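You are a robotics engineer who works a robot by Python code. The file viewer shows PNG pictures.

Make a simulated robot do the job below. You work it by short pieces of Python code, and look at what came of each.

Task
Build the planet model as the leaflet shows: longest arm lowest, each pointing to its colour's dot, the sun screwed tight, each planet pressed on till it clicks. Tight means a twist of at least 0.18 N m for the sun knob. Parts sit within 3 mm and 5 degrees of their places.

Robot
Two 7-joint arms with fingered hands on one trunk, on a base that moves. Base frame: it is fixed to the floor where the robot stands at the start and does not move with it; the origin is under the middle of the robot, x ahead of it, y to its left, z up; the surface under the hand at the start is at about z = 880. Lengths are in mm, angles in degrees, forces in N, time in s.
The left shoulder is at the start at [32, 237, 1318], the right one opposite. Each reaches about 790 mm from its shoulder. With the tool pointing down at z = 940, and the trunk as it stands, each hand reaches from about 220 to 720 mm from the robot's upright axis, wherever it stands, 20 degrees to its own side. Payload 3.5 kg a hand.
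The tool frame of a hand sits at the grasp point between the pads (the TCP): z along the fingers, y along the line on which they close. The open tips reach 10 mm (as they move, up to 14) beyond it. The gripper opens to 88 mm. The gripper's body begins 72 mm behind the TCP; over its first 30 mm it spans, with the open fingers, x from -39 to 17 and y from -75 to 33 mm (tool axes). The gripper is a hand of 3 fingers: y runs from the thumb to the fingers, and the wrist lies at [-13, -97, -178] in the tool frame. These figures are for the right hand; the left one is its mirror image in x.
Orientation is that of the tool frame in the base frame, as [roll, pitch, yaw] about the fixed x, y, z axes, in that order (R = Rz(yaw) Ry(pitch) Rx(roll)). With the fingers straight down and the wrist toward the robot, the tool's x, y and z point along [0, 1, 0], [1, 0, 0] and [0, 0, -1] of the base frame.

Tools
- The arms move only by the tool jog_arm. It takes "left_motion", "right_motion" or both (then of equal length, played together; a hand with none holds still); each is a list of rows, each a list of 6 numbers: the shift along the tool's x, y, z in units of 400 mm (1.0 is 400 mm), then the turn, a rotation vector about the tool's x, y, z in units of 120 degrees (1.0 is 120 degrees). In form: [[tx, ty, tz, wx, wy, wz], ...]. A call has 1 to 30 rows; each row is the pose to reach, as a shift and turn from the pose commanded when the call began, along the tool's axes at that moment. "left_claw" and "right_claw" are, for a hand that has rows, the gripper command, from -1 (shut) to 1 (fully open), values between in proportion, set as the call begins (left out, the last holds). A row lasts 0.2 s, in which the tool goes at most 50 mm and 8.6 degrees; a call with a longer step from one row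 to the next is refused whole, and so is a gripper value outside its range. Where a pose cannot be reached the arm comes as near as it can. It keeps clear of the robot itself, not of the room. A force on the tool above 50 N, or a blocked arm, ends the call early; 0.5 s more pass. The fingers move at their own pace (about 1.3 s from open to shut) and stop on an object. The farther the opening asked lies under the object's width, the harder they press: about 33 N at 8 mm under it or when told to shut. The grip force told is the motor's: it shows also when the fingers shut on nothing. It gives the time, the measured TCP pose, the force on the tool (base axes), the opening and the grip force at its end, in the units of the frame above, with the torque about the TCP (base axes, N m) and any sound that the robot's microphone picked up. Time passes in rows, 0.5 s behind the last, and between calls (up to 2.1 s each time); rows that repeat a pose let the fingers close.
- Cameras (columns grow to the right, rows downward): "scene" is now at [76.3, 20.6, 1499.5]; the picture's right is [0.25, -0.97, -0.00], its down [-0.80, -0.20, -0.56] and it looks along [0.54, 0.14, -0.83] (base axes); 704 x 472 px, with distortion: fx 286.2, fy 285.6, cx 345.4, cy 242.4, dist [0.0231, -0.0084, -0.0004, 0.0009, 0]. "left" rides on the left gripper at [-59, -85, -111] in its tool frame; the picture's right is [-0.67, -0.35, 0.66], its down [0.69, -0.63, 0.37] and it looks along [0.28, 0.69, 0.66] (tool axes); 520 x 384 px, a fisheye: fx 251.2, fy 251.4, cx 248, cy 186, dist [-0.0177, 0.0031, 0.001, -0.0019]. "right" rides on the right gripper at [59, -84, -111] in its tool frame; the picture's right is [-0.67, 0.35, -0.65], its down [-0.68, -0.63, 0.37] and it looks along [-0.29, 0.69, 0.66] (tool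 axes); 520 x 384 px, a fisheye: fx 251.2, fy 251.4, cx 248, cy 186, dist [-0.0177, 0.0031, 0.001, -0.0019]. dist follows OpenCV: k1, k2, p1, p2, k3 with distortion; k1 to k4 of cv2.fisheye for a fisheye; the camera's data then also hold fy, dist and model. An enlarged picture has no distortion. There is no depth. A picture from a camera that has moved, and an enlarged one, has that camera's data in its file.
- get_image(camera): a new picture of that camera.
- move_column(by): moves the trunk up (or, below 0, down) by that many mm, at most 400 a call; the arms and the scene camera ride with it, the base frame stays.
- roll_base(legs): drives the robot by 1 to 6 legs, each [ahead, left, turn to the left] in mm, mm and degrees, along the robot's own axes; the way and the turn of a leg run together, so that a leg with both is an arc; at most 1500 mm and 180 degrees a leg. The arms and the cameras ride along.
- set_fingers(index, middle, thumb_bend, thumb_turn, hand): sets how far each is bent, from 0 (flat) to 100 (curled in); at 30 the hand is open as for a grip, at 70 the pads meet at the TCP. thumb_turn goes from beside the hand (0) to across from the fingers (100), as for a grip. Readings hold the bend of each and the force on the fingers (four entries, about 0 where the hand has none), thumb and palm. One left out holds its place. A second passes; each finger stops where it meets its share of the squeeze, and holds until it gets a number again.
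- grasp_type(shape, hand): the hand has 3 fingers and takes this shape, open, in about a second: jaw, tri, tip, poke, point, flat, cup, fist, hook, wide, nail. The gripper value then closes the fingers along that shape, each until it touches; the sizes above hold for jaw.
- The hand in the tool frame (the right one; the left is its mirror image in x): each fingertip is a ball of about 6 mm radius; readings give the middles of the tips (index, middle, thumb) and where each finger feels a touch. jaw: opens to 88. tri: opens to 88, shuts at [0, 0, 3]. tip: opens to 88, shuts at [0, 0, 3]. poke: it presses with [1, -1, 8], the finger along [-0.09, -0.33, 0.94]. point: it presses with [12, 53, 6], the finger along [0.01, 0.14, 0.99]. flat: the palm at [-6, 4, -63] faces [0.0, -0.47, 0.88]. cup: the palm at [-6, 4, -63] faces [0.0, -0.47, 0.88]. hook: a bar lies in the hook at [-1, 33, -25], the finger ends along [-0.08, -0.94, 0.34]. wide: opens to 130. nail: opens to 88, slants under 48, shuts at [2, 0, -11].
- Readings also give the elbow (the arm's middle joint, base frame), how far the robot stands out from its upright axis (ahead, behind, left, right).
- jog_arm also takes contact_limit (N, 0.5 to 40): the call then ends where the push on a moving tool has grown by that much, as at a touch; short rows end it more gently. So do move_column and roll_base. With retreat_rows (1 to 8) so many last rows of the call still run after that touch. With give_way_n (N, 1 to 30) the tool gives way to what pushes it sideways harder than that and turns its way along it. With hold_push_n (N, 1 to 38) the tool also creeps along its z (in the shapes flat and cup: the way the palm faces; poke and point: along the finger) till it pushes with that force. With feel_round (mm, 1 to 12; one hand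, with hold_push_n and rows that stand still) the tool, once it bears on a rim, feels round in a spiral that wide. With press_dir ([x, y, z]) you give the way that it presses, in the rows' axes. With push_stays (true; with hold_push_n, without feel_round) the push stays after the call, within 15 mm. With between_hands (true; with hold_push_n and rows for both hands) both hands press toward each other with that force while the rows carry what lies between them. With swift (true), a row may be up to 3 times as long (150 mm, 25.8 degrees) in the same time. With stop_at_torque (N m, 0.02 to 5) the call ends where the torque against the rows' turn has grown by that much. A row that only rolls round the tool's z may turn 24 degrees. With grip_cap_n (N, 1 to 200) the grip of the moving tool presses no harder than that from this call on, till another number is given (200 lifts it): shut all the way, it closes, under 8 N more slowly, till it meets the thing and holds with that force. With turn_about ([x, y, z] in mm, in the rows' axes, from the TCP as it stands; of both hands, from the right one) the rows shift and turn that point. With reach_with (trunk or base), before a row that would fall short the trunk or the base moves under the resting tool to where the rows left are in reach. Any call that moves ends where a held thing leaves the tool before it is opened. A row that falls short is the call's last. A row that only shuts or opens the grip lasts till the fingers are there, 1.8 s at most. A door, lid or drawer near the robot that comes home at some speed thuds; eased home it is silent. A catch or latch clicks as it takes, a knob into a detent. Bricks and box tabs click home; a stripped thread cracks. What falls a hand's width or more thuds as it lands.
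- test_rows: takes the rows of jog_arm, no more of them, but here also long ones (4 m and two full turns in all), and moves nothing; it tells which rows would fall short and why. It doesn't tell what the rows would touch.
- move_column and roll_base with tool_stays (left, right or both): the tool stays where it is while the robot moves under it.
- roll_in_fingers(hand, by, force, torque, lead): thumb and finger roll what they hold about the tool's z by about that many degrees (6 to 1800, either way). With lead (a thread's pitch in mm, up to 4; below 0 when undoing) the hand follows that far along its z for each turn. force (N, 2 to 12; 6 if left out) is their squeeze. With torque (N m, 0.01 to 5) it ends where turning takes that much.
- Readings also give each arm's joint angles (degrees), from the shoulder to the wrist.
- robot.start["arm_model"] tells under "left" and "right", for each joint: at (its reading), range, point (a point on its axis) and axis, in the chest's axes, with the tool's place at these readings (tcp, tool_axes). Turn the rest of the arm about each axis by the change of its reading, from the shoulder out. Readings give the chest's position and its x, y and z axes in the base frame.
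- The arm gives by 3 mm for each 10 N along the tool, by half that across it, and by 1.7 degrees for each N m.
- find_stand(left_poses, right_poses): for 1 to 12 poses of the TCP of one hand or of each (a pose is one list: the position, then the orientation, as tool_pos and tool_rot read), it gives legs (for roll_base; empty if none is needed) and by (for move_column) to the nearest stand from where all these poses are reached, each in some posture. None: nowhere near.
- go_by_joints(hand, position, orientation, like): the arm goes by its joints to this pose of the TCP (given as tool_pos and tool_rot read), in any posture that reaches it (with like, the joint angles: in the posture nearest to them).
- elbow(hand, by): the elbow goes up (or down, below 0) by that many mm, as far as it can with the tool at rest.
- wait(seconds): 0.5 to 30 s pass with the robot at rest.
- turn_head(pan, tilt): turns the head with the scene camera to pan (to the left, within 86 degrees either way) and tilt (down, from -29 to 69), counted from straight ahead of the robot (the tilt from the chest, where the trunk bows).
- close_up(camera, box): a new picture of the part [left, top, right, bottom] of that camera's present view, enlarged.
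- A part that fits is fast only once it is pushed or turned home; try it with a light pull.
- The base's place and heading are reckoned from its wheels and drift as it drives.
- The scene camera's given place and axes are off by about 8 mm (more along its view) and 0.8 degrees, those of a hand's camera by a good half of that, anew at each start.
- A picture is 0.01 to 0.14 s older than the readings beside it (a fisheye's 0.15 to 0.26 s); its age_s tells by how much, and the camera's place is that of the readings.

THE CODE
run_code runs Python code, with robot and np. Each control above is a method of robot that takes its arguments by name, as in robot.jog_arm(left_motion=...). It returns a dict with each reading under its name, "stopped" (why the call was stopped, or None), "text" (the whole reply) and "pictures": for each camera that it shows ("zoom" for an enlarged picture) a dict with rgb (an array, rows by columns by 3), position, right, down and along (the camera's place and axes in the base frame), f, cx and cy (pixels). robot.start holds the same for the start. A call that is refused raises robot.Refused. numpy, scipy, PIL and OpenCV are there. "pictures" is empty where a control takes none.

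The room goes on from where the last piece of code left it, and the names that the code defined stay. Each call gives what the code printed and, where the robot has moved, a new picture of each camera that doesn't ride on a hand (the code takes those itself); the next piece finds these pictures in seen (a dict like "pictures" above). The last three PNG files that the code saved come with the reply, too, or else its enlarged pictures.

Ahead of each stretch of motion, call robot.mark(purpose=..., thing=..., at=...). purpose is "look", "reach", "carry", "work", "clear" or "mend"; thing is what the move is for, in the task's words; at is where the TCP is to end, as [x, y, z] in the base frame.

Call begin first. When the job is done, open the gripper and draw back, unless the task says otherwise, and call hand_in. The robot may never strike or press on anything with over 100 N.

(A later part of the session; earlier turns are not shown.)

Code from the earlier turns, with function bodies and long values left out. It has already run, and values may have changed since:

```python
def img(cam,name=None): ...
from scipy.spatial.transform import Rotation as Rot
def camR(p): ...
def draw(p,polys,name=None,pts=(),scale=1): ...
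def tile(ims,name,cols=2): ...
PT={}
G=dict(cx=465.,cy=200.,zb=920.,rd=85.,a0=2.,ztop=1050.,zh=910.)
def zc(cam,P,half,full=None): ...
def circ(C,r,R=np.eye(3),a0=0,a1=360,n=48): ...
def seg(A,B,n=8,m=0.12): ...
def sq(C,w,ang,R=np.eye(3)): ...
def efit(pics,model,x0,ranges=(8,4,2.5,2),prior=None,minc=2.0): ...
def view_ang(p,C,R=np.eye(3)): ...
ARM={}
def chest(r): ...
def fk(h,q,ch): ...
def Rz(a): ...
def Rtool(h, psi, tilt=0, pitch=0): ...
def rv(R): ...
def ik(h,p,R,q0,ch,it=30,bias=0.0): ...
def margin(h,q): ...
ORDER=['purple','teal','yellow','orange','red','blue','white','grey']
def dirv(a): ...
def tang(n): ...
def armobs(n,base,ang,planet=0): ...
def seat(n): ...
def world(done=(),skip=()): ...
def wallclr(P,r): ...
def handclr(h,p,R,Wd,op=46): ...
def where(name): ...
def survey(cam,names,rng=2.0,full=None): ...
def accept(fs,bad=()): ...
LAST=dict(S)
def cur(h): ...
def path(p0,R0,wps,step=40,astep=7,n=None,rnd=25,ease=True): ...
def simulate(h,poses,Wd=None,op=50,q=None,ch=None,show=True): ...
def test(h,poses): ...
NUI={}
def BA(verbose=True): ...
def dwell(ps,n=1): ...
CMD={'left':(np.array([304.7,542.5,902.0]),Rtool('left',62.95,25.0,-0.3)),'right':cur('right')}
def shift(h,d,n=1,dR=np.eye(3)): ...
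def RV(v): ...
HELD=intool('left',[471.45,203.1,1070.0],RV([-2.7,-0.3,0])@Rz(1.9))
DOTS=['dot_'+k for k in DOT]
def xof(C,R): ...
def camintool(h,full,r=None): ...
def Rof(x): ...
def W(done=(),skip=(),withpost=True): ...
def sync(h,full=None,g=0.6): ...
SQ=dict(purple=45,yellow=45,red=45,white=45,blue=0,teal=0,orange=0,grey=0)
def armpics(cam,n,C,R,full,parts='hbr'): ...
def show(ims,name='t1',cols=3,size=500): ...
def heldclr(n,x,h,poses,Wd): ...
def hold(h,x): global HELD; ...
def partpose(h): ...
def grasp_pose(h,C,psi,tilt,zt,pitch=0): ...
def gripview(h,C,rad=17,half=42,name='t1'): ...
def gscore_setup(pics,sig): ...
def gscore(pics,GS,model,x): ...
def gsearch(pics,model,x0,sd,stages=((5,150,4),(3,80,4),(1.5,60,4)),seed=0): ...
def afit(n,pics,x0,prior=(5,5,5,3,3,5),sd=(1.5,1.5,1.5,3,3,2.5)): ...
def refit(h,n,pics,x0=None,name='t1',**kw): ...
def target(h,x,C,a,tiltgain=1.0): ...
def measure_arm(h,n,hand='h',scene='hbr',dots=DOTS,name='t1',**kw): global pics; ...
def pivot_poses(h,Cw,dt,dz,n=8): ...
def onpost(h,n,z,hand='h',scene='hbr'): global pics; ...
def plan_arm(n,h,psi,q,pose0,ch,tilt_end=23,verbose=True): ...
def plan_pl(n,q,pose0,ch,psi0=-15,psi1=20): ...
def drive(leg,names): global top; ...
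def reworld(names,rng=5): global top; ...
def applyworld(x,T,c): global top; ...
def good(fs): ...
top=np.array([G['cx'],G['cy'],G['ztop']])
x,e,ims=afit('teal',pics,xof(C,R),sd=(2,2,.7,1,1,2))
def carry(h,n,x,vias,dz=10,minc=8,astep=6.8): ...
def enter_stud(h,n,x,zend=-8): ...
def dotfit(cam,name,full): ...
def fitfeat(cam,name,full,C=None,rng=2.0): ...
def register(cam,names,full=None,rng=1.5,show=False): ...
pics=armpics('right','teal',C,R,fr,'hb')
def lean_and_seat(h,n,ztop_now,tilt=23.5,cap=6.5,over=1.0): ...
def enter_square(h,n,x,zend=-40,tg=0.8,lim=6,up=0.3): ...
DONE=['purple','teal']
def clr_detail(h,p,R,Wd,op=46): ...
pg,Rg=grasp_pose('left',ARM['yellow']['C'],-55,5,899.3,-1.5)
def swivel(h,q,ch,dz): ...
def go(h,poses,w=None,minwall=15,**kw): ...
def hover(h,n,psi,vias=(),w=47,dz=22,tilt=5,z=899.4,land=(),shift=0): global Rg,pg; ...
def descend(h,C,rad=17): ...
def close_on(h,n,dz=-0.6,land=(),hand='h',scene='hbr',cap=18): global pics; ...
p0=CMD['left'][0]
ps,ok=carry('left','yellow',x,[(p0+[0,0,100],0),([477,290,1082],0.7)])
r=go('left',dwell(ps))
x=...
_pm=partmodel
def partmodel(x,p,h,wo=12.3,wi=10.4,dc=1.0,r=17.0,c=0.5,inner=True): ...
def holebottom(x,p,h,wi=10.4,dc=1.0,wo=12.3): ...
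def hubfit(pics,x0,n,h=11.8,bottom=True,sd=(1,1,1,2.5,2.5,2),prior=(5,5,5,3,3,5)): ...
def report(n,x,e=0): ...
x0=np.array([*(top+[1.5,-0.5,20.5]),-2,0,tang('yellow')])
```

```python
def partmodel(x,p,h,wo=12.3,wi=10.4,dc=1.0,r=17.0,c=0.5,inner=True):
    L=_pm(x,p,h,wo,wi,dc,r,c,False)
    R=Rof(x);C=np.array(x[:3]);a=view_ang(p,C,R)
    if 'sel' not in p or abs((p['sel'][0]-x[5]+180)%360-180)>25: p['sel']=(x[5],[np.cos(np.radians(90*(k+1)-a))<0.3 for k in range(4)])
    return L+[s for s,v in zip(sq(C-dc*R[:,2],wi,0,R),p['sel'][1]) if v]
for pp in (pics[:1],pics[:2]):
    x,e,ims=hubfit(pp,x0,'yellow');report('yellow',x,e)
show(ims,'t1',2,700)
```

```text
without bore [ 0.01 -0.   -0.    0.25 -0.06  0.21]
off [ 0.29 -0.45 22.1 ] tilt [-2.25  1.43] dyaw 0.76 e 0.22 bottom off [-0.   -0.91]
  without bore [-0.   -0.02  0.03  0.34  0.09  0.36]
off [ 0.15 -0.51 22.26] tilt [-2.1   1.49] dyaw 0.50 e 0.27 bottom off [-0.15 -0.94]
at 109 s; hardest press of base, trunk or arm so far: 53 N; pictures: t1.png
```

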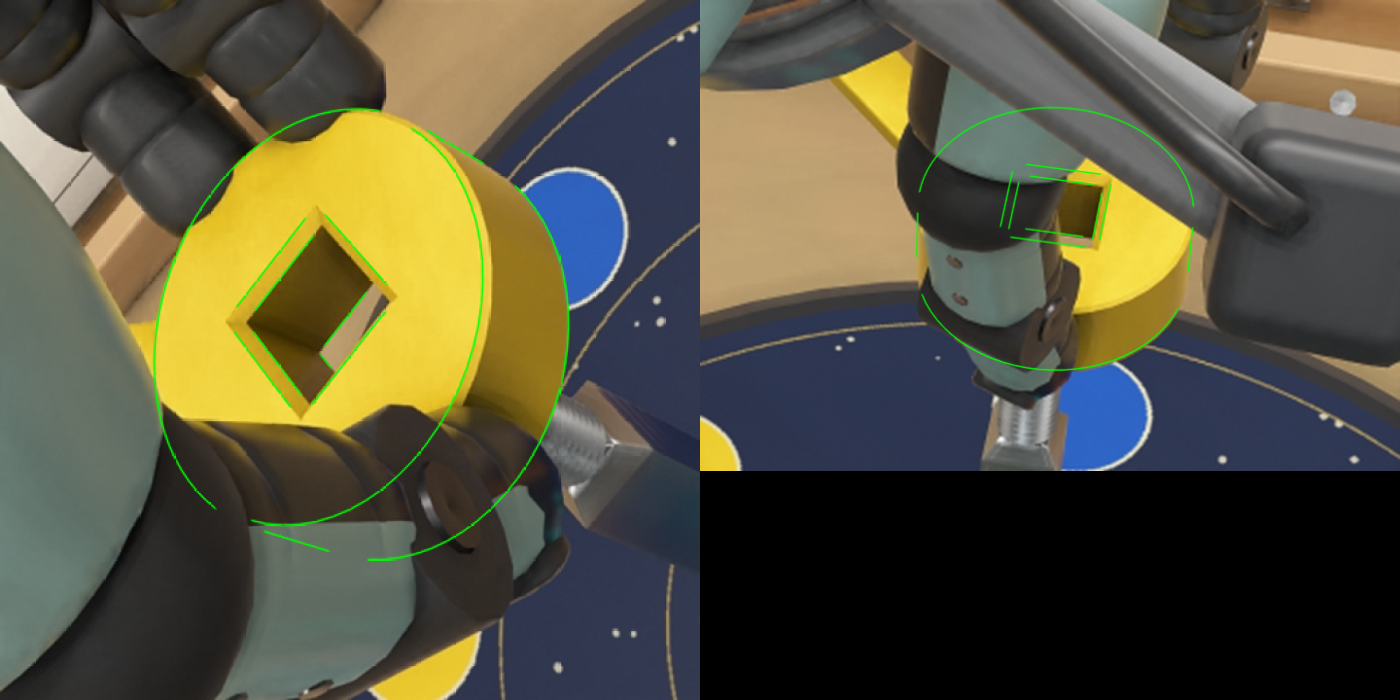

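```python
hold('left',x)
def enter_stud(h,n,x,zend=-8,hh=11.8,a=None):
    pt,Rt=target(h,x,top+[0,0,hh+2.7],tang(n) if a is None else a);pc,Rc=CMD[h];z0=hh+2.7
    mid=(pt+[0,0,3],Rt)
    ps=[((pc+mid[0])/2,Rot.from_rotvec(rv(Rt@Rc.T)/2).as_matrix()@Rc),mid,(pt,Rt)]+path(pt,Rt,[(pt+[0,0,zend+1.5-z0],Rt)],step=6,ease=False)+[(pt+[0,0,zend+0.4-z0],Rt),(pt+[0,0,zend-z0],Rt)]
    return go(h,dwell(ps),contact_limit=5)
def measure_hub(h,n,bottom=False,sd=(.8,.8,1,1,1,1),prior=(5,5,5,1,1,3),scene=True,name='t1'):
    global pics
    full,_=register(h,DOTS);fsn,_=register('scene',DOTS);sync(h,full,0.3)
    C,R=partpose(h);pics=armpics(h,n,C,R,full,'h')+(armpics('scene',n,C,R,fsn,'h') if scene else [])
    x,e,ims=hubfit(pics,xof(C,R),n,bottom=bottom,sd=sd,prior=prior);report(n,x,e);print('exp',C-top);show(ims,name,2,600);hold(h,x);return x
r=enter_stud('left','yellow',x)
x=measure_hub('left','yellow')
```

```text
t=111.0 left [ 473.3  200.4 1034.6] psi/tilt/pitch [-11.47   2.6    2.8 ] F [-0.7, 0.0, -0.6] T [-0.02, -0.01, -0.01] w 23.3 g 18.2 stop: None
   q [43.6, 35.1, -50.7, 117.1, 56.3, -102.2, 92.0] elbow [272.4, 504.1, 1142.9] wall 172
   meas-cmd [-1.38 -1.08  0.74] [ 0.09 -0.19  0.09] ff [11.0, 6.3, 0.1, 0.1, 16.0, 0.1]
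  drop dot_redreg left world [ 1.9  -0.64 -1.09] [ 0.04 -0.05  0.01] 6 max 2.4
reg scene world [ 0.   -0.24  0.03] [-0.    0.04  0.01] 6 max 0.3
sync left cam [-0.31 -1.75  0.06] tool [-1.38 -1.08  0.74] rot [ 0.1  -0.21  0.1 ]
  without bore [-0.01 -0.    0.02  0.06  0.01  0.08]
off [-0.94 -0.22 -7.85] tilt [ 0.1  -0.64] dyaw -1.32 e 0.22 bottom off [-0.81 -0.2 ]
exp [-0.24 -0.44 -7.89]
at 111 s; hardest press of base, trunk or arm so far: 53 N; pictures: scene, t1.png
```

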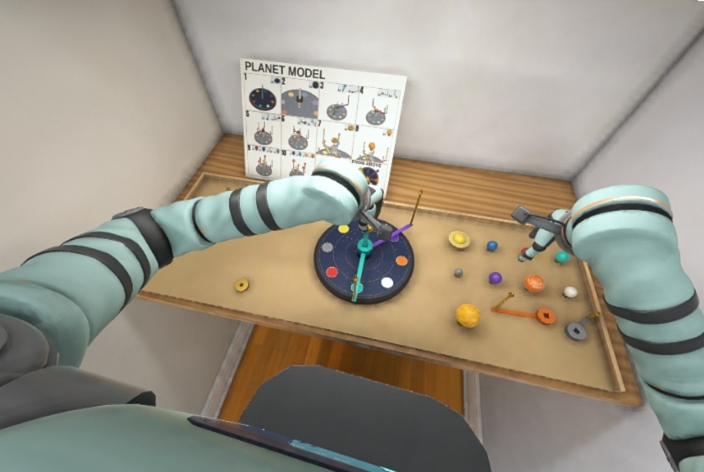

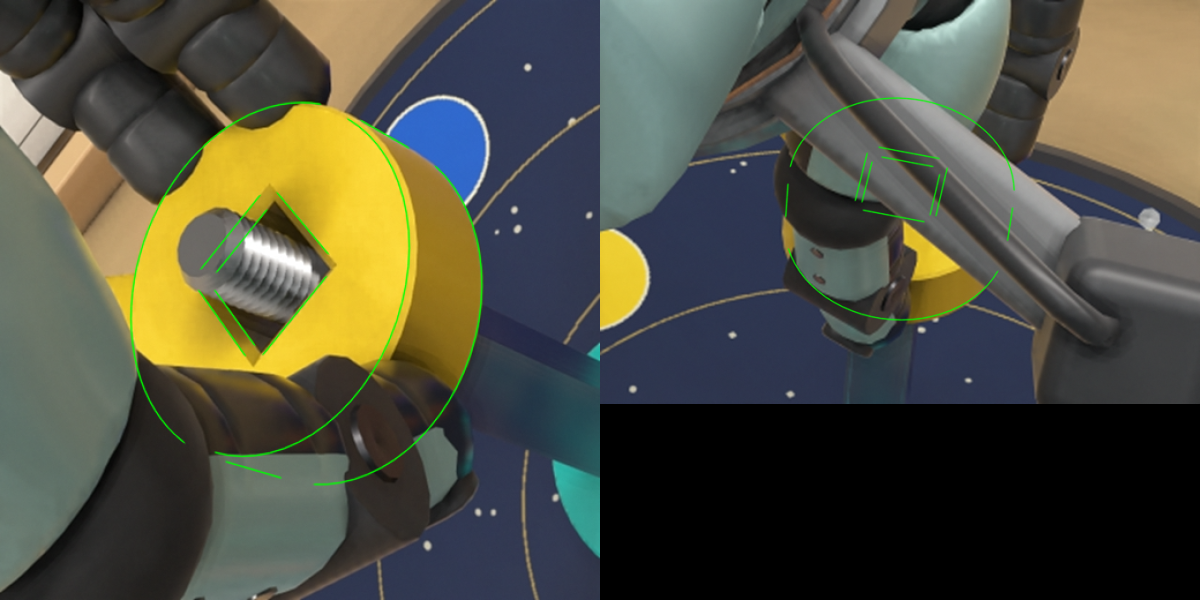

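```python
print(HELD[0],LAST['left_fingertips']);f=fitfeat('left','top',img('left'));print(f['C']-top,f['x'][2])
x[5]+=0.6
r=enter_square('left','yellow',x,lim=11,up=-0.5)
if not r['stopped'] and np.linalg.norm(r['left_force'])<6:
    r=lean_and_seat('left','yellow',top[2]-40,over=-0.5)
def look(h,z,half=45,name='t1'):
    C=np.array([*top[:2],z]);show([zc(h,C,half*0.8)['rgb'],zc('scene',C,half)['rgb']],name,2,700)
look('left',CMD['left'][0][2])
```

```text
[ 2.96 -1.46 -2.01] [[-4.4, 17.2, 3.3], [8.4, 18.8, 2.9], [0.8, -21.6, 2.6]]
[-0.7  -0.23 -0.74] 3.925077072762049
t=113.3 left [ 476.7  200.3 1004.3] psi/tilt/pitch [-10.69   2.7    2.3 ] F [-2.2, 0.9, 1.9] T [0.01, 0.03, 0.01] w 23.7 g 17.7 stop: None
   q [41.2, 34.0, -52.7, 113.6, 51.0, -97.2, 90.2] elbow [267.0, 499.7, 1129.0] wall 176
   meas-cmd [ 1.3  -0.97  2.49] [ 0.14 -0.12  0.12] ff [10.6, 6.2, 0.0, 0.0, 17.5, 0.0]
sim left 12 rows err 0.1 margin 31 elbowwall 135 clr 4 q [ 31.  38. -48. 108.  47. -63.  77.] elbow [ 217.  532. 1108.]
t=116.4 left [477.2 202.5 963. ] psi/tilt/pitch [-9.9  23.62  2.29] F [0.2, -3.9, 4.2] T [-0.01, 0.03, -0.03] w 25.4 g 5.8 stop: None
   q [30.1, 38.3, -47.2, 108.5, 47.1, -64.0, 77.3] elbow [216.0, 531.0, 1105.0] wall 143
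   meas-cmd [ 1.48 -0.41  1.73] [-0.15 -0.23  0.13] ff [5.3, 3.6, 0.0, 0.0, 7.1, 0.0]
at 116 s; hardest press of base, trunk or arm so far: 53 N; pictures: scene, t1.png
```

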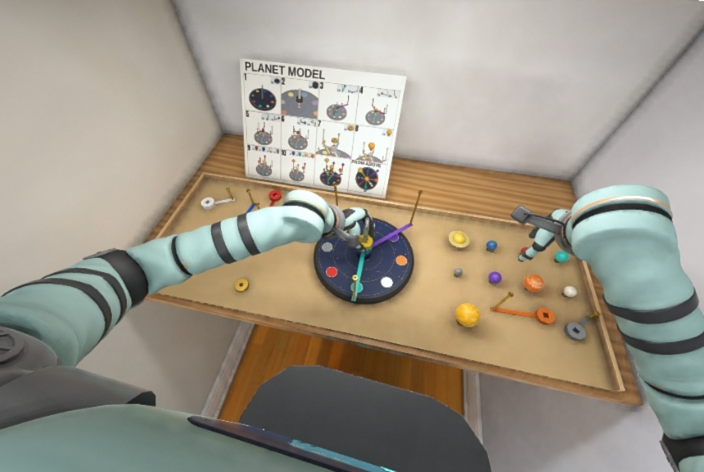

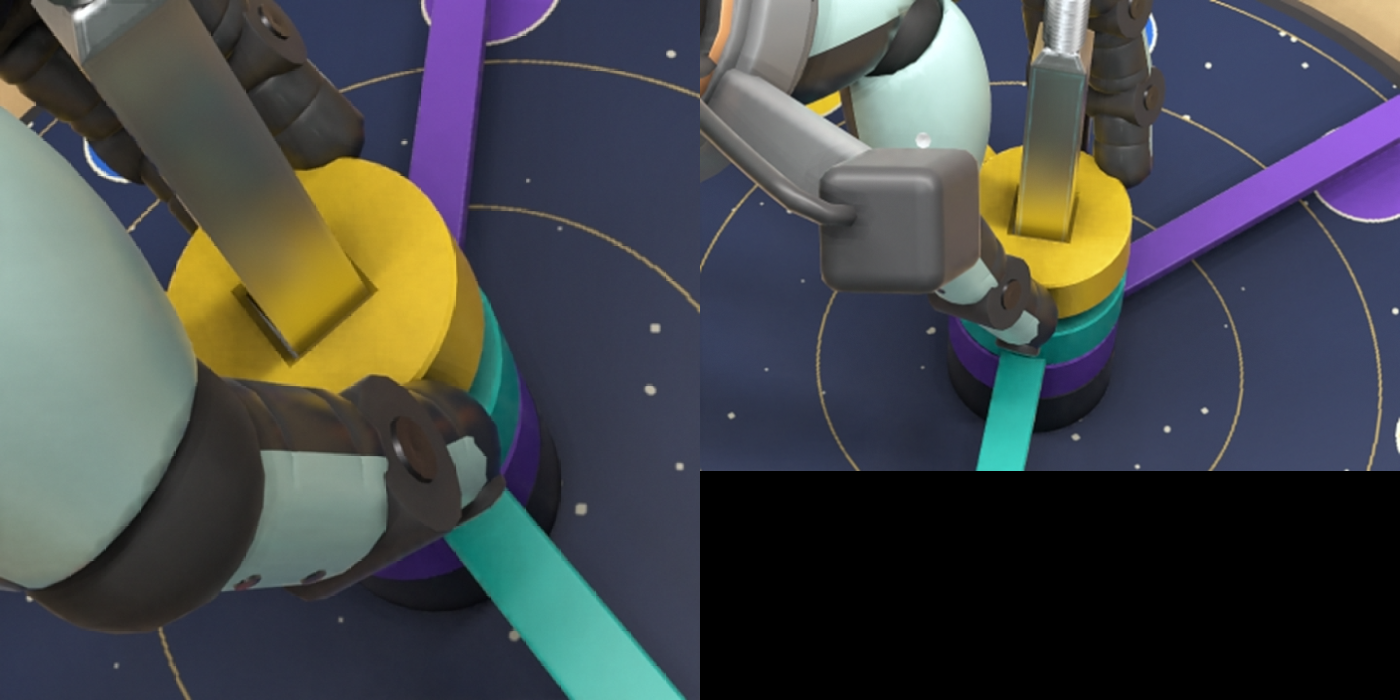

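```python
def stackz(z0,full=None,cam='scene'):
    """height of the top hub's face, taking it to be on the post's axis"""
    full=full or register(cam,DOTS)[0];p=zc(cam,[*top[:2],z0-5],28,full)
    m=lambda x,p:_pm([*top[:2],x[0],x[1],x[2],G['a0']],p,11.8,inner=False)[:1]+_pm([*top[:2],x[0],x[1],x[2],G['a0']],p,11.8,inner=False)[-4:]+[circ([*top[:2],x[0]-0.3],16.8,RV([x[1],x[2],0]),view_ang(p,top)-80,view_ang(p,top)+80,30)]
    x,s=gsearch([p],m,[z0,0,0],[3,1,1]);x,e=efit([p],m,x,ranges=(4,3,2),prior=[5,2,2]);return x,draw(p,m(x,p))
z,im=stackz(965);print(z,'nominal',seat('yellow')[2]+12)
r=go('left',dwell(shift('left',[-0.2,-0.6,-2.8],2),2),contact_limit=5)
z,im2=stackz(964);print(z);show([im,im2],'t1',2,700)
```

```text
reg scene world [ 0.01 -0.21  0.03] [-0.    0.04  0.01] 6 max 0.4
[966.37   0.08   0.25] nominal 961.7654791313155
t=117.4 left [476.5 202.9 960.3] psi/tilt/pitch [-9.67 23.42  2.39] F [0.6, -1.8, 3.9] T [-0.02, 0.0, -0.03] w 25.4 g 6.6 stop: None
   q [29.9, 38.0, -47.4, 108.3, 46.5, -63.8, 77.2] elbow [215.4, 530.4, 1106.3] wall 143
   meas-cmd [0.98 0.59 1.83] [ 0.03 -0.35  0.37] ff [5.1, 3.9, 0.1, 0.0, 6.8, 0.0]
reg scene world [-0.02 -0.23  0.02] [-0.01  0.04  0.01] 6 max 0.3
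[962.41  -0.06  -0.02]
at 117 s; hardest press of base, trunk or arm so far: 53 N; pictures: scene, t1.png
```

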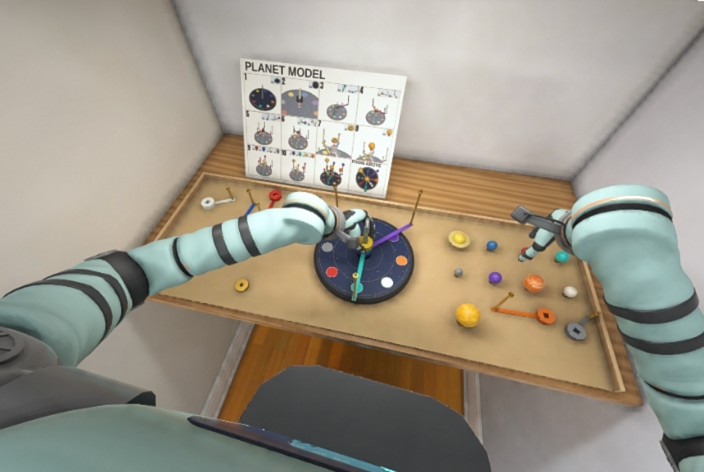

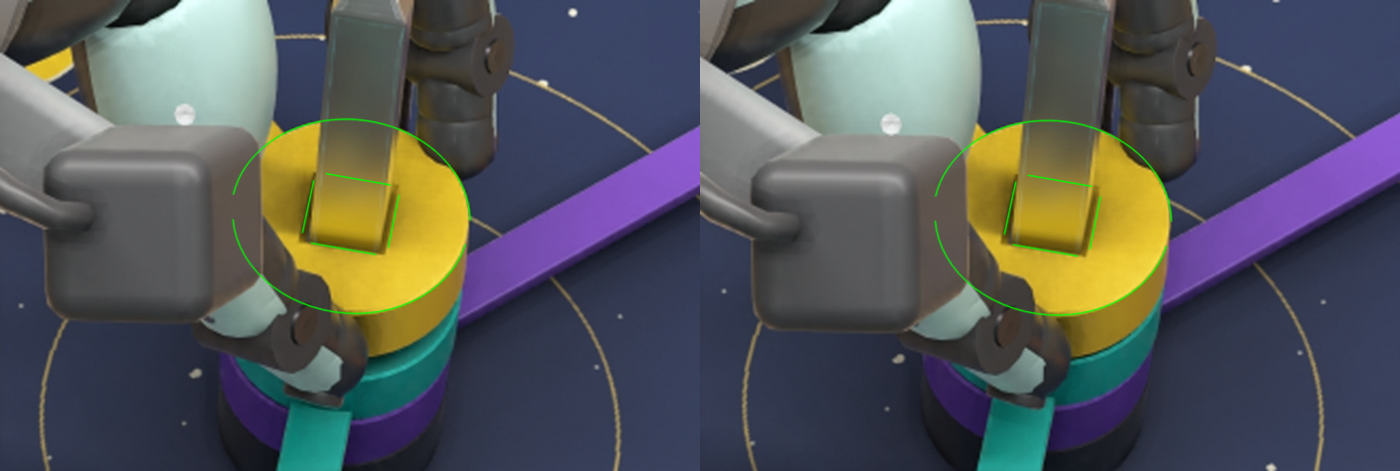

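```python
DONE=['purple','teal','yellow']
p0,R0=CMD['left'];pg,Rg=grasp_pose('left',ARM['red']['C'],80,5,899.4,-1.5);pw=pg+[-8,-5,110]
ps=path(p0,R0,[(p0-R0[:,2]*125,R0),(np.array([530,360,1085.]),Rtool('left',25,12)),(pw,Rg)],rnd=35)
q,o=simulate('left',ps,W(DONE),op=46);print(o[:,3].round(),o[:,2].round(),o[:,1].round());t=test('left',ps+[(pg,Rg)]);assert o[:,3].min()>2 and o[3:,3].min()>8 and 'every row' in t['text']
robot.mark(purpose='clear',thing='yellow arm',at=[float(v) for v in pw.round()])
r=go('left',[CMD['left']]*2+ps,w=46)
sync('left')
fsn,_=register('scene',DOTS);z,im=stackz(963,fsn);print(z)
show([im,zc('scene',[*top[:2],990],150,fsn)['rgb']],'t1',2,700)
for psi in (-108,-113,-118,-125,-132):
    pg,Rg=grasp_pose('right',ARM['orange']['C'],psi,3,899.4)
    print(psi,clr_detail('right',pg,Rg,W(DONE,['orange']),41),'own',clr_detail('right',pg,Rg,np.array(armobs('orange',ARM['orange']['C']-[0,0,11],95)[:12]),41))
    for tl in (5,14,23):
        Rp=Rtool('right',psi+177.3,tl);pp=seat('orange')+[0,0,9]
        print('     ',tl,clr_detail('right',pp,Rp,world(DONE+['orange']),34)[3:])
```

```text
sim left 21 rows err 0.3 margin 20 elbowwall 86 clr 13 q [  53.   40.  -45.   70.   68. -124.  152.] elbow [ 300.  513. 1192.]
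[13. 17. 20. 26. 41. 33. 24. 25. 37. 57. 71. 73. 78. 86. 91. 85. 81. 73. 65. 59. 55.] [137. 128. 117. 106.  95.  90.  87.  86.  86.  87.  90.  95. 101. 108. 115. 124. 132. 141. 149. 157. 164.] [35. 32. 30. 27. 25. 24. 25. 25. 26. 28. 30. 33. 37. 38. 33. 30. 26. 24. 22. 21. 20.]
test: every row is in reach
left fingertips at the last pose, as now bent (base frame): [[621.0, 504.0, 895.0], [607.0, 508.0, 894.0], [609.0, 465.0, 894.0]]
t=124.5 left [ 603.6  485.1 1008.5] psi/tilt/pitch [80.33  5.    1.49] F [0.7, -0.2, -0.2] T [-0.01, -0.01, 0.0] w 48.2 g 0.1 stop: None
   q [52.0, 40.0, -44.0, 71.3, 68.2, -126.0, 153.4] elbow [299.2, 517.2, 1188.2] wall 160
   meas-cmd [-0.52  1.34 -0.9 ] [ 0.  -0.   0.2] ff [0.0, 0.0, 0.1, 0.0, 0.0, 0.0]
sync left cam [-0.52  1.42 -0.08] tool [-0.52  1.34 -0.9 ] rot [-0.02  0.03  0.2 ]
reg scene world [-0.   -0.23  0.03] [-0.    0.04  0.01] 8 max 0.3
[962.3   -1.05   0.43]
-108 (np.float64(7.4), array([-9., 26.,  6.,  7.]), array([ 408., -252.,  887.,   17.]), 'body', np.float64(49.0)) own (np.float64(23.8), array([ -13.,  -49., -114.,   37.]), array([419., -95., 972.,   5.]), 'body', np.float64(23.8))
      5 ('body', np.float64(20.4))
      14 ('body', np.float64(14.8))
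      23 ('body', np.float64(13.0))
-113 (np.float64(7.1), array([ 5., 26.,  6.,  7.]), array([ 408., -252.,  887.,   17.]), 'body', np.float64(46.5)) own (np.float64(24.5), array([ -13.,  -49., -114.,   37.]), array([419., -95., 972.,   5.]), 'body', np.float64(24.5))
      5 ('body', np.float64(20.5))
      14 ('body', np.float64(12.4))
      23 ('body', np.float64(7.9))
-118 (np.float64(6.5), array([ 5., 26.,  6.,  7.]), array([ 408., -252.,  887.,   17.]), 'body', np.float64(44.0)) own (np.float64(25.7), array([ -13.,  -49., -114.,   37.]), array([419., -95., 972.,   5.]), 'body', np.float64(25.7))
      5 ('body', np.float64(21.2))
      14 ('body', np.float64(10.8))
      23 ('body', np.float64(3.5))
-125 (np.float64(6.3), array([ 5., 26.,  6.,  7.]), array([ 408., -252.,  887.,   17.]), 'body', np.float64(40.6)) own (np.float64(28.4), array([ -13.,  -49., -114.,   37.]), array([419., -95., 972.,   5.]), 'body', np.float64(28.4))
      5 ('body', np.float64(23.4))
      14 ('body', np.float64(10.1))
      23 ('body', np.float64(-1.1))
-132 (np.float64(6.8), array([ 5., 26.,  6.,  7.]), array([ 408., -252.,  887.,   17.]), 'body', np.float64(37.4)) own (np.float64(32.0), array([ -13.,  -49., -114.,   37.]), array([419., -95., 972.,   5.]), 'body', np.float64(32.0))
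      5 ('body', np.float64(26.6))
      14 ('body', np.float64(11.3))
      23 ('body', np.float64(-3.3))
at 124 s; hardest press of base, trunk or arm so far: 53 N; pictures: scene, t1.png
```

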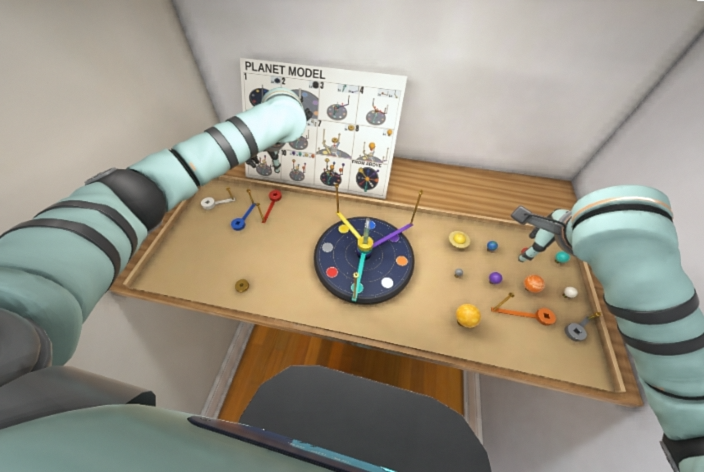

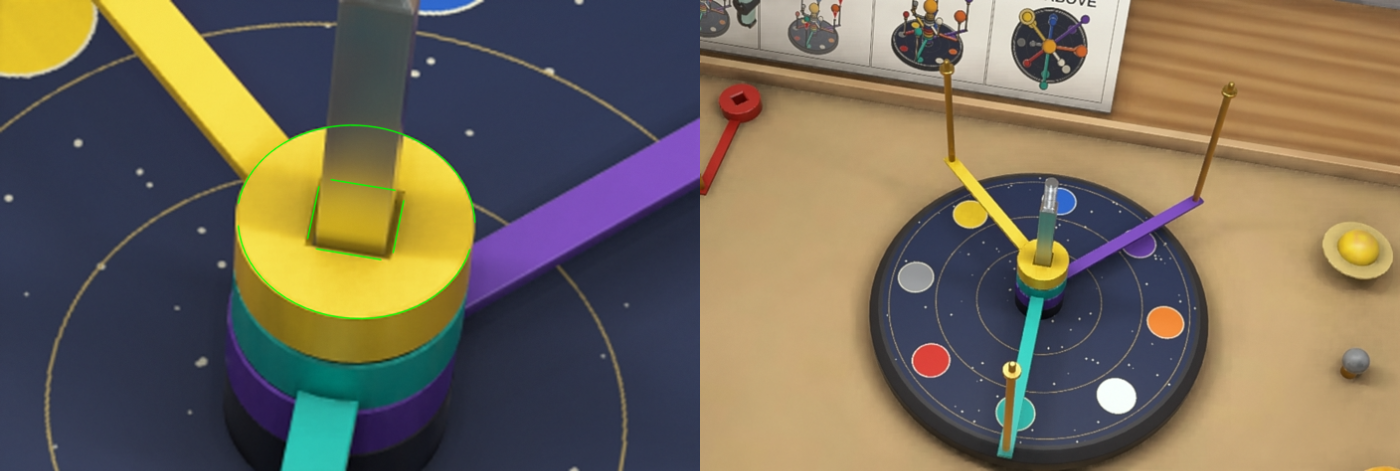

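```python
pg,Rg=grasp_pose('right',ARM['orange']['C'],-113,3,899.4,-1.5)
for vias in ([],[(np.array([440,-170,1030.]),Rtool('right',-90,4))],[(np.array([450,-130,1040.]),Rtool('right',-95,4))]):
    ps=path(*CMD['right'],vias+[(pg+[0,0,57],Rg),(pg+[0,0,22],Rg)],rnd=35)
    q,o=simulate('right',ps,W(DONE),op=42);print(o[:,1].round(),o[:,2].round(),o[:,3].round())
q,o=simulate('right',[(pg,Rg)],q=q)
ps2=path(pg,Rg,[(pg+[0,0,80],Rg),(np.array([450,-60,1050.]),Rz(75)@Rg),(np.array([470,130,1088.]),Rz(160)@Rg),(top+[0,0,22],Rz(177)@Rg)],n=28)
q,o=simulate('right',ps2,W(DONE,['orange']),q=q);print(o[:,1].round(),o[:,2].round());test('right',ps+[(pg,Rg)]+ps2[2::3]);
```

```text
sim right 18 rows err 0.2 margin 1 elbowwall 48 clr 15 q [  20.   -7.   13.   92.    7. -145.  150.] elbow [ 170.  -66. 1033.]
[19. 19. 17. 13.  8.  3.  1.  5.  6.  7.  8.  9. 10. 11. 12. 13. 15. 16.] [ 48.  53.  59.  67.  79.  95. 120. 152. 170. 186. 199. 210. 220. 227. 233. 236. 232. 228.] [80. 75. 68. 62. 54. 47. 40. 35. 32. 32. 35. 39. 41. 44. 39. 34. 27. 15.]
sim right 17 rows err 0.1 margin 0 elbowwall 49 clr 15 q [  20.   -9.   15.   92.    2. -142.  147.] elbow [ 170.  -57. 1034.]
[19. 19. 13.  6.  0.  2.  5.  6.  7.  8.  9. 11. 13. 13. 12. 13. 14.] [ 49.  54.  62.  73. 111. 153. 182. 201. 216. 229. 239. 242. 245. 246. 246. 242. 236.] [82. 79. 75. 71. 67. 64. 61. 59. 59. 60. 61. 56. 55. 47. 36. 28. 15.]
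sim right 18 rows err 0.3 margin 0 elbowwall 50 clr 15 q [  20.   -9.   15.   92.    1. -141.  145.] elbow [ 171.  -55. 1035.]
[19. 18. 12.  4.  0.  3.  5.  6.  7.  8.  8.  7.  7.  9. 10. 12. 13. 14.] [ 50.  58.  68.  82. 134. 177. 203. 223. 240. 256. 269. 279. 277. 268. 259. 251. 244. 239.] [83. 81. 79. 77. 75. 73. 70. 68. 66. 64. 62. 60. 48. 43. 47. 35. 27. 15.]
sim right 1 rows err 0.0 margin 15 elbowwall 232 clr 106 q [  19.   -8.   14.   89.    1. -138.  147.] elbow [ 166.  -62. 1032.]
sim right 28 rows err 0.3 margin 11 elbowwall 171 clr 14 q [  42.    1.  -25.   93.   72. -107.   22.] elbow [ 269.  -69. 1097.]
[14. 13. 12. 11. 12. 13. 14. 15. 16. 17. 18. 19. 20. 20. 19. 19. 20. 21. 22. 24. 26. 29. 31. 31. 29. 27. 26. 24.] [237. 243. 251. 253. 251. 249. 245. 240. 235. 229. 223. 216. 211. 204. 197. 191. 184. 179. 175. 172. 171. 173. 175. 180. 190. 202. 212. 221.]
test: right hand would fall short: row 12, 13, 14 (row 12: the arm would meet the robot's body; short by 8.0 mm and 8.0 degrees; another posture of the arm reaches the last pose; with reach_with the robot looks for a place from which the rows are in reach)
right fingertips at the last pose, as now bent (base frame): [[483.0, 217.0, 1068.0], [496.0, 210.0, 1067.0], [459.0, 163.0, 1066.0]]
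at 124 s; hardest press of base, trunk or arm so far: 53 N; pictures: scene
```

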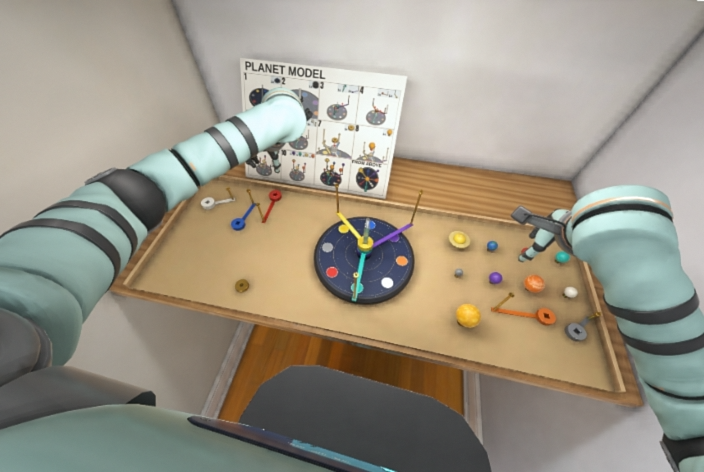

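```python
cands=[[],[(np.array([432,-195,1000.]),Rtool('right',-60,4))],[(np.array([430,-200,975.]),Rtool('right',-65,4))]]
for vias in cands:
    ps=path(*CMD['right'],vias+[(pg+[0,0,45],Rz(8)@Rg),(pg+[0,0,22],Rg)],rnd=35)
    q,o=simulate('right',ps,W(DONE),op=42);print(o[:,1].round(),o[:,2].round(),o[:,3].round())
    ps2=path(pg,Rg,[(pg+[0,0,60],Rz(10)@Rg),(np.array([445,-110,1035.]),Rz(80)@Rg),(np.array([470,110,1088.]),Rz(160)@Rg),(top+[0,0,22],Rz(177)@Rg)],n=28)
    simulate('right',ps2,W(DONE,['orange']),q=q)
    test('right',(ps+[(pg,Rg)]+ps2[1::3])[:30])
```

```text
sim right 16 rows err 0.2 margin 4 elbowwall 48 clr 15 q [  19.   -5.   10.   92.   13. -149.  155.] elbow [ 169.  -75. 1031.]
[19. 19. 18. 14. 10.  6.  4.  4.  5.  7.  8.  9. 10. 12. 13. 15.] [ 48.  52.  58.  66.  77.  92. 111. 133. 152. 167. 180. 191. 199. 206. 213. 218.] [79. 72. 64. 54. 45. 36. 29. 27. 29. 32. 34. 40. 36. 31. 21. 15.]
sim right 28 rows err 0.0 margin 13 elbowwall 111 clr 13 q [  44.    5.  -29.   93.   74. -103.   23.] elbow [ 280.  -86. 1106.]
test: every row is in reach
right fingertips at the last pose, as now bent (base frame): [[484.0, 192.0, 1073.0], [496.0, 184.0, 1072.0], [456.0, 140.0, 1071.0]]
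sim right 16 rows err 0.3 margin 5 elbowwall 38 clr 15 q [  19.   -4.   10.   92.   15. -150.  156.] elbow [ 169.  -79. 1031.]
[18. 18. 19. 19. 20. 19. 16. 11.  6.  5.  6.  7.  8. 10. 12. 14.] [ 44.  42.  40.  39.  38.  38.  47.  70.  97. 124. 150. 171. 188. 201. 209. 215.] [76. 66. 57. 50. 50. 59. 66. 62. 57. 53. 48. 41. 36. 31. 21. 15.]
sim right 28 rows err 0.0 margin 13 elbowwall 109 clr 13 q [  45.    6.  -30.   93.   75. -103.   24.] elbow [ 281.  -87. 1107.]
test: every row is in reach
right fingertips at the last pose, as now bent (base frame): [[484.0, 192.0, 1073.0], [496.0, 184.0, 1072.0], [456.0, 140.0, 1071.0]]
sim right 16 rows err 0.2 margin 6 elbowwall 41 clr 15 q [  19.   -4.    9.   92.   15. -151.  157.] elbow [ 169.  -80. 1031.]
[19. 19. 19. 20. 21. 22. 22. 18. 12.  8.  6.  6.  7.  9. 11. 13.] [ 44.  43.  42.  41.  41.  41.  43.  59.  85. 112. 140. 164. 185. 199. 208. 214.] [75. 64. 52. 43. 39. 46. 57. 58. 54. 49. 44. 40. 36. 30. 21. 15.]
sim right 28 rows err 0.0 margin 12 elbowwall 108 clr 13 q [  45.    6.  -30.   93.   75. -102.   24.] elbow [ 281.  -87. 1107.]
test: every row is in reach
right fingertips at the last pose, as now bent (base frame): [[484.0, 192.0, 1073.0], [496.0, 184.0, 1072.0], [456.0, 140.0, 1071.0]]
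at 124 s; hardest press of base, trunk or arm so far: 53 N; pictures: scene
```

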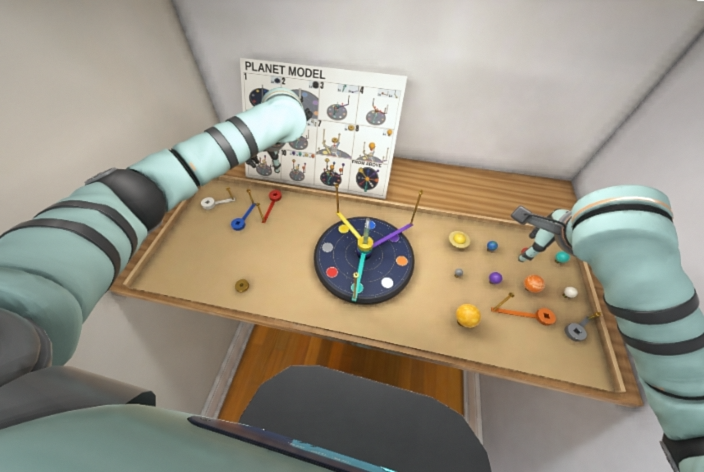

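```python
def simulate(h,poses,Wd=None,op=50,q=None,ch=None,show=True):
    q=np.array(LAST[h+'_joint angles'],float) if q is None else q;ch=ch or chest(LAST);o=[]
    for p,R in poses:
        q,e=ik(h,p,R,q,ch,20,0.1);P=fk(h,q,ch)[2]
        c=handclr(h,p,R,Wd if Wd is not None else [],op)
        if Wd is not None:
            F=P[3]+np.linspace(0,1,8)[:,None]*(P[5]-P[3]);c=min(c,(np.linalg.norm(F[:,None]-Wd[None,:,:3],axis=2)-55-Wd[None,:,3]).min())
        o.append([e*300,margin(h,q),wallclr(P[3],70)[0],c])
    o=np.array(o)
    if show: print('sim',h,len(poses),'rows err %.1f margin %.0f elbowwall %.0f clr %.0f'%(o[:,0].max(),o[:,1].min(),o[:,2].min(),o[:,3].min()),'q',q.round(),'elbow',P[3].round())
    return q,o
def hover(h,n,psi,vias=(),w=47,dz=22,tilt=5,z=899.0,land=(),shift=0,lastturn=0):
    global pg,Rg
    C=where('hub_'+n) if n in ARM else where(n)
    pg,Rg=grasp_pose(h,C,psi,tilt,z,-1.5);pg=pg-dirv(psi)*shift
    ps=path(*CMD[h],list(vias)+[(pg+[0,0,dz+25],Rz(lastturn)@Rg),(pg+[0,0,dz],Rg)],rnd=35)
    q,o=simulate(h,ps,W(DONE,[n]),op=w);own=simulate(h,ps,W(DONE),op=w,show=False)[1][:,3];print(o[:,3].round(),own.round(),o[:,2].round())
    t=test(h,ps+[(pg,Rg)]);assert 'every row' in t['text'] and o[:,3].min()>6 and own[:-2].min()>3 and len(ps)<30
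    robot.mark(purpose='reach',thing=n+(' arm' if n in ARM else ''),at=[float(v) for v in pg.round()])
    r=go(h,dwell(ps),w=w);assert not r['stopped']
    nm='hub_'+n if n in ARM else n
    full,fs=register(h,list(land)+[nm]);sync(h,full,0.6)
    f=fitfeat(h,nm,full);print('part offset',f['C']-C,f['e'],f['sup'],f['x'][2]);show([f['im'],full['rgb']],'t2',2,400)
    return np.linalg.norm(f['C']-C)<2 and f['sup']>0.45
ok=hover('right','orange',-113,w=42,tilt=3,shift=1.3,lastturn=8,land=['hub_grey','pl_white','pl_orange','pl_sun'])
if ok: r=descend('right',ARM['orange']['C'])
```

```text
sim right 16 rows err 0.2 margin 3 elbowwall 48 clr 19 q [  19.   -5.   10.   92.   12. -149.  155.] elbow [ 169.  -74. 1032.]
[119. 114. 109.  98.  88.  78.  67.  58.  51.  48.  49.  42.  36.  31.  25.  19.] [79. 72. 64. 55. 46. 37. 30. 27. 29. 32. 34. 39. 36. 31. 22. 15.] [ 48.  52.  58.  67.  78.  93. 113. 135. 154. 169. 182. 193. 201. 208. 215. 219.]
test: every row is in reach
right fingertips at the last pose, as now bent (base frame): [[423.0, -227.0, 897.0], [410.0, -221.0, 896.0], [441.0, -171.0, 895.0]]
t=128.1 right [ 428.4 -199.   919.2] psi/tilt/pitch [-112.87    2.9     1.3 ] F [0.6, 0.5, 0.0] T [0.02, 0.02, 0.02] w 41.8 g 0.1 stop: None
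   q [18.2, -2.1, 7.3, 92.9, 20.9, -154.2, 160.9] elbow [164.8, -87.0, 1028.6] wall 207
   meas-cmd [-0.59 -1.32 -1.8 ] [0.22 0.01 0.21] ff [0.0, 0.0, 0.0, 0.0, 0.1, 0.1]
reg right FAILED
sync right cam [-2.54 -0.01 -2.12] tool [-0.59 -1.32 -1.8 ] rot [0.22 0.05 0.23]
part offset [-0.55  2.31 -0.7 ] 0.05941186577741125 0.36729827063605575 16.804366153709825
at 128 s; hardest press of base, trunk or arm so far: 53 N; pictures: scene, t2.png
```

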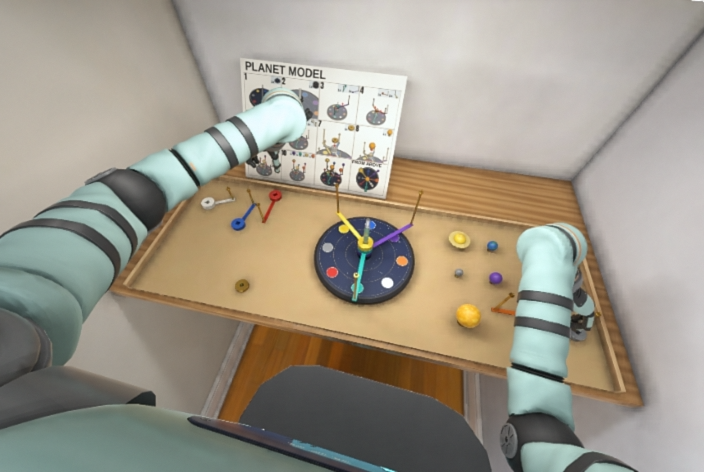

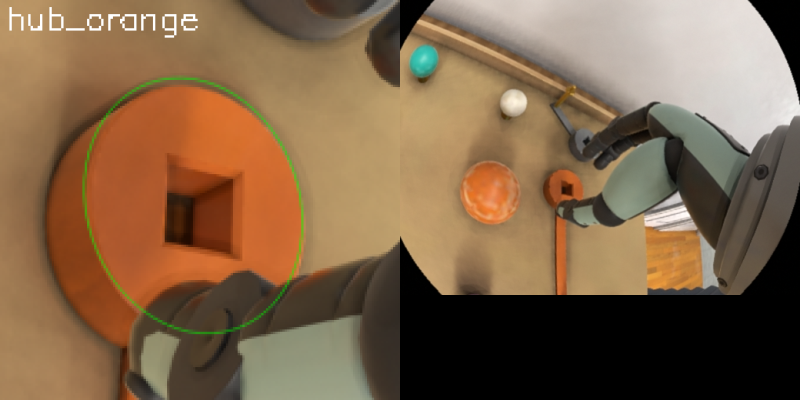

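```python
fr=img('right');fs=survey('right',['hub_orange','hub_grey','pl_white','pl_orange','pl_teal'],5,fr);tile([f['im'] for f in fs],'t1',8)
for f in fs: print(f['name'],f['C']-where(f['name']),round(f['sup'],2))
print(fr['age_s'],camintool('right',fr)[0])
```

```text
right hub_orange d=3.1,1.6 r=16.78 e=0.02; right hub_grey d=3.4,2.9 r=16.98 e=0.03; right pl_white d=0.9,4.1 r=11.39 e=0.02; right pl_orange d=-1.5,2.6 r=18.62 e=0.03; right pl_teal d=-0.2,3.8 r=13.37 e=0.03; 
hub_orange [-1.03  3.25 -0.84] 0.73
hub_grey [-2.04  3.66 -1.68] 0.65
pl_white [-2.54  2.55 -2.09] 0.99
pl_orange [-1.84  2.34 -0.43] 0.9
pl_teal [-2.63  0.99 -2.64] 0.96
0.225 [  57.14  -85.6  -110.12]
at 128 s; hardest press of base, trunk or arm so far: 53 N; pictures: t1.png
```

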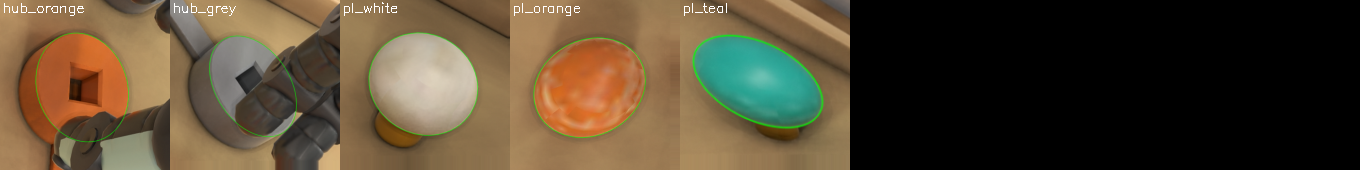

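```python
accept(fs,['hub_grey']);BA();top=np.array([G['cx'],G['cy'],G['ztop']])
k=('right',tuple(np.round(fr['position'],1)));print('nuisance world',camR(fr)@NUI[k][:3],NUI[k][3:])
for n in ORDER[3:]: ARM[n]['C']=PT['hub_'+n].copy()
CMD['right']=(pg+[0,0,22],Rg);sync('right',fr,1.0)
C=ARM['orange']['C'];pg,Rg=grasp_pose('right',C,-113,3,899.3,-1.5);pg=pg-dirv(-113)*1.3;print(C,pg,CMD['right'][0])
ps=path(*CMD['right'],[(pg+[0,0,12],Rg),(pg,Rg)],step=7,rnd=4)
r=go('right',dwell(ps),contact_limit=3.5);print(r['right_fingertips'])
fr=img('right');fs=survey('right',['hub_orange','pl_white','pl_orange','pl_teal'],4,fr)
for f in fs: print(f['name'],f['C']-where(f['name']),round(f['sup'],2))
gripview('right',C)
```

```text
scene [-3.57 -0.03 14.18 -0.02  0.37 -0.38] [0.8  1.04 0.94 0.08 0.06 0.06]
left [-4.11 -3.4   5.14 -0.12 -0.19  0.17] [0.61 0.6  0.76 0.08 0.1  0.08]
right [4.43 0.43 3.64 0.09 0.03 0.16] [0.76 0.67 0.77 0.13 0.13 0.1 ]
{'cx': (474.26, 0.45), 'cy': (204.85, 0.39), 'zb': (911.86, 0.87), 'rd': (89.09, 0.12), 'a0': (2.33, 0.07), 'ztop': (1043.71, 0.99), 'zh': (900.83, 0.8)}
rms 0.29 [('left', None, 1.0), ('left', None, 0.9), ('left', 'hub_oldpurple', 0.8), ('left', None, 0.7), ('right', None, 0.7)]
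nuisance world [ 0.74 -0.84  1.31] [ 0.45 -0.01 -0.06]
sync right cam [-1.55 -1.45 -0.62] tool [-0.59 -1.32 -1.8 ] rot [0.07 0.05 0.39]
[ 427.2  -196.76  900.83] [ 428.76 -197.31  899.3 ] [ 427.87 -199.07  919.85]
t=129.4 right [ 429.3 -197.8  899.9] psi/tilt/pitch [-113.37    2.9     1.3 ] F [1.2, 0.1, 0.2] T [0.0, 0.0, -0.01] w 41.8 g 0.0 stop: None
   q [18.1, -1.9, 7.1, 89.3, 17.5, -148.5, 159.4] elbow [167.0, -91.1, 1027.5] wall 203
   meas-cmd [ 0.54 -0.49  0.6 ] [ 0.22  0.01 -0.29] ff [0.0, 0.1, 0.1, 0.0, 0.0, 0.0]
[[5.0, 27.3, 3.4], [-8.9, 26.6, 2.8], [0.0, -27.4, 2.5]]
right hub_orange d=0.5,1.4 r=16.54 e=0.04; right pl_white d=-1.4,1.9 r=11.43 e=0.02; right pl_orange d=-1.5,1.0 r=18.76 e=0.03; right pl_teal d=-2.1,1.2 r=13.37 e=0.05; 
hub_orange [ 0.54  1.04 -0.93] 0.65
pl_white [ 0.71  1.49 -1.7 ] 0.98
pl_orange [ 0.41  1.63 -0.61] 0.91
pl_teal [ 0.5   1.83 -1.56] 0.95
tips [[ 422.79 -224.52  896.88]
 [ 410.26 -218.42  896.73]
 [ 439.59 -172.22  896.09]]
at 129 s; hardest press of base, trunk or arm so far: 53 N; pictures: scene, t1.png
```

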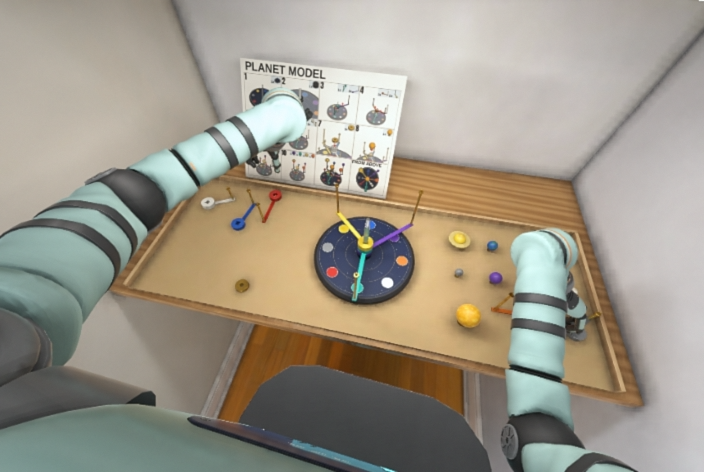

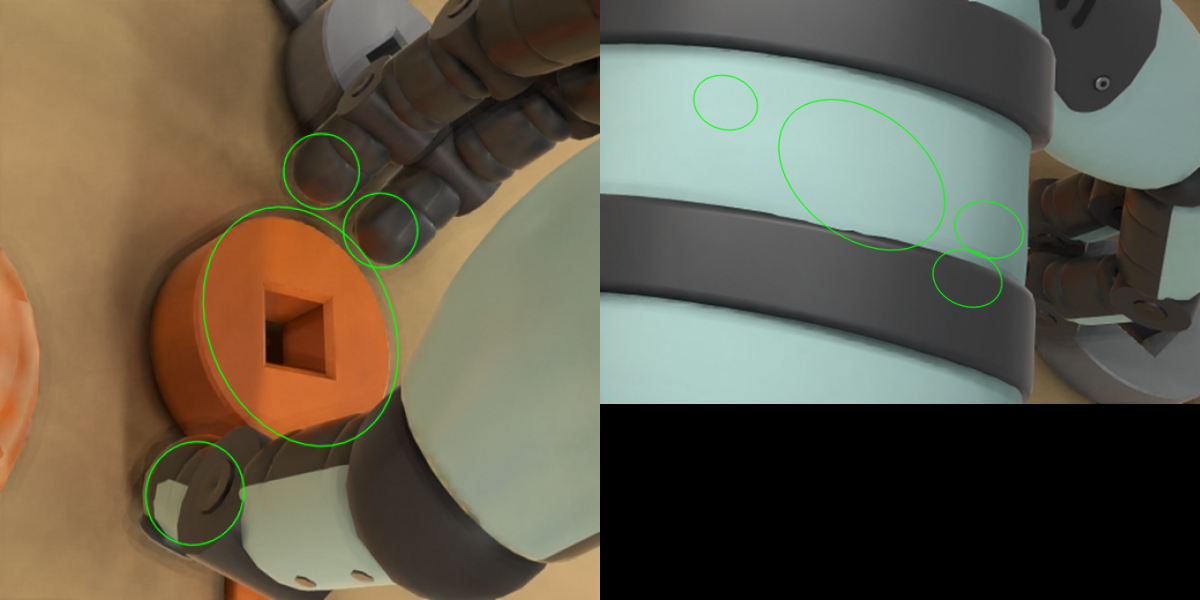

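```python
def close_on(h,n,dz=-0.6,land=(),cap=18,hh=11.8):
    global pics
    r=go(h,dwell(shift(h,[0,0,dz]),6),w=0,grip_cap_n=cap);print(r[h+'_fingertips'])
    full,_=register(h,list(land),rng=2.5);sync(h,full,0.6)
    C=ARM[n]['C']+[0,0,1];R=Rz(ARM[n]['ang'])
    pics=armpics(h,n,C,R,full,'h')
    x,e,ims=hubfit(pics,xof(C,R),n,sd=(1.5,1.5,.7,.7,.7,2),prior=(5,5,1,.5,.5,4));print(x,e,C,ARM[n]['ang']);show(ims,'t2',2,600)
    pc,Rc=CMD[h];T=pc+np.array(r[h+'_fingertips'])@Rc.T;print('tips below hub top',x[2]-T[:,2])
    f=r[h+'_finger forces'];return x,(f[4]>5 and f[0]+f[1]>5 and (x[2]-T[:,2]).min()>2.5)
x,ok=close_on('right','orange',-1.0,['pl_white','pl_orange','pl_teal']);print(ok)
x[3:5]=0;p0=CMD['right'][0]
ps,ok2=carry('right','orange',x,[(p0+[0,0,65],0.03),([445,-110,1040],0.42),([470,105,1090],0.9),(tang('orange')-x[5])%360],astep=7.6);print(ok2)
```

```text
t=130.9 right [ 430.9 -198.1  898.6] psi/tilt/pitch [-113.37    2.9     1.3 ] F [0.0, 1.0, -0.5] T [-0.01, -0.02, -0.05] w 27.3 g 12.2 stop: None
   q [18.0, -1.8, 7.0, 89.1, 17.5, -148.3, 159.5] elbow [164.4, -89.3, 1029.2] wall 205
   meas-cmd [ 2.14 -0.79  0.3 ] [ 0.22  0.01 -0.29] ff [7.2, 4.8, 0.0, 0.1, 11.7, 0.1]
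[[5.7, 18.3, 3.5], [-8.8, 19.6, 3.5], [0.3, -20.0, 2.0]]
reg right world [ 1.6  -0.31 -0.25] [-0.   -0.04  0.14] 3 max 1.2
sync right cam [ 1.03 -1.1  -0.4 ] tool [ 2.14 -0.79  0.3 ] rot [ 0.19 -0.02 -0.26]
  without bore [-0.09 -0.08 -0.14 -0.06  0.23 -0.17]
[ 426.46 -196.94  902.4     0.14   -1.54   95.41] 0.24500974753339064 [ 427.2  -196.76  901.83] 94.92385031121108
tips below hub top [6.91 7.63 6.62]
True
sim right 29 rows err 0.2 margin 11 elbowwall 130 clr 9 q [  43.    3.  -28.   93.   73. -105.   23.] elbow [ 272.  -78. 1099.]
held [ 25.  26.  31.  36.  43.  44.  45.  48.  55.  64.  74.  84.  94. 102. 102. 101. 102. 105. 109. 113. 116. 106.  98.  93.  82.  54.  29.  13.  10.] hand [ 12.  13.  19.  29.  40.  46.  53.  59.  60.  64.  70.  79.  90. 100. 100.  99. 102. 108. 116. 115. 103.  93.  85.  81.  70.  42.  19.   9.  15.] step 8.8 deg 29 mm end [ 471.1   205.97 1061.55] [63.69  2.97  1.39]
test: every row is in reach
right fingertips at the last pose, as now bent (base frame): [[473.0, 227.0, 1058.0], [487.0, 221.0, 1058.0], [461.0, 189.0, 1058.0]]
False
at 131 s; hardest press of base, trunk or arm so far: 53 N; pictures: scene, t2.png
```

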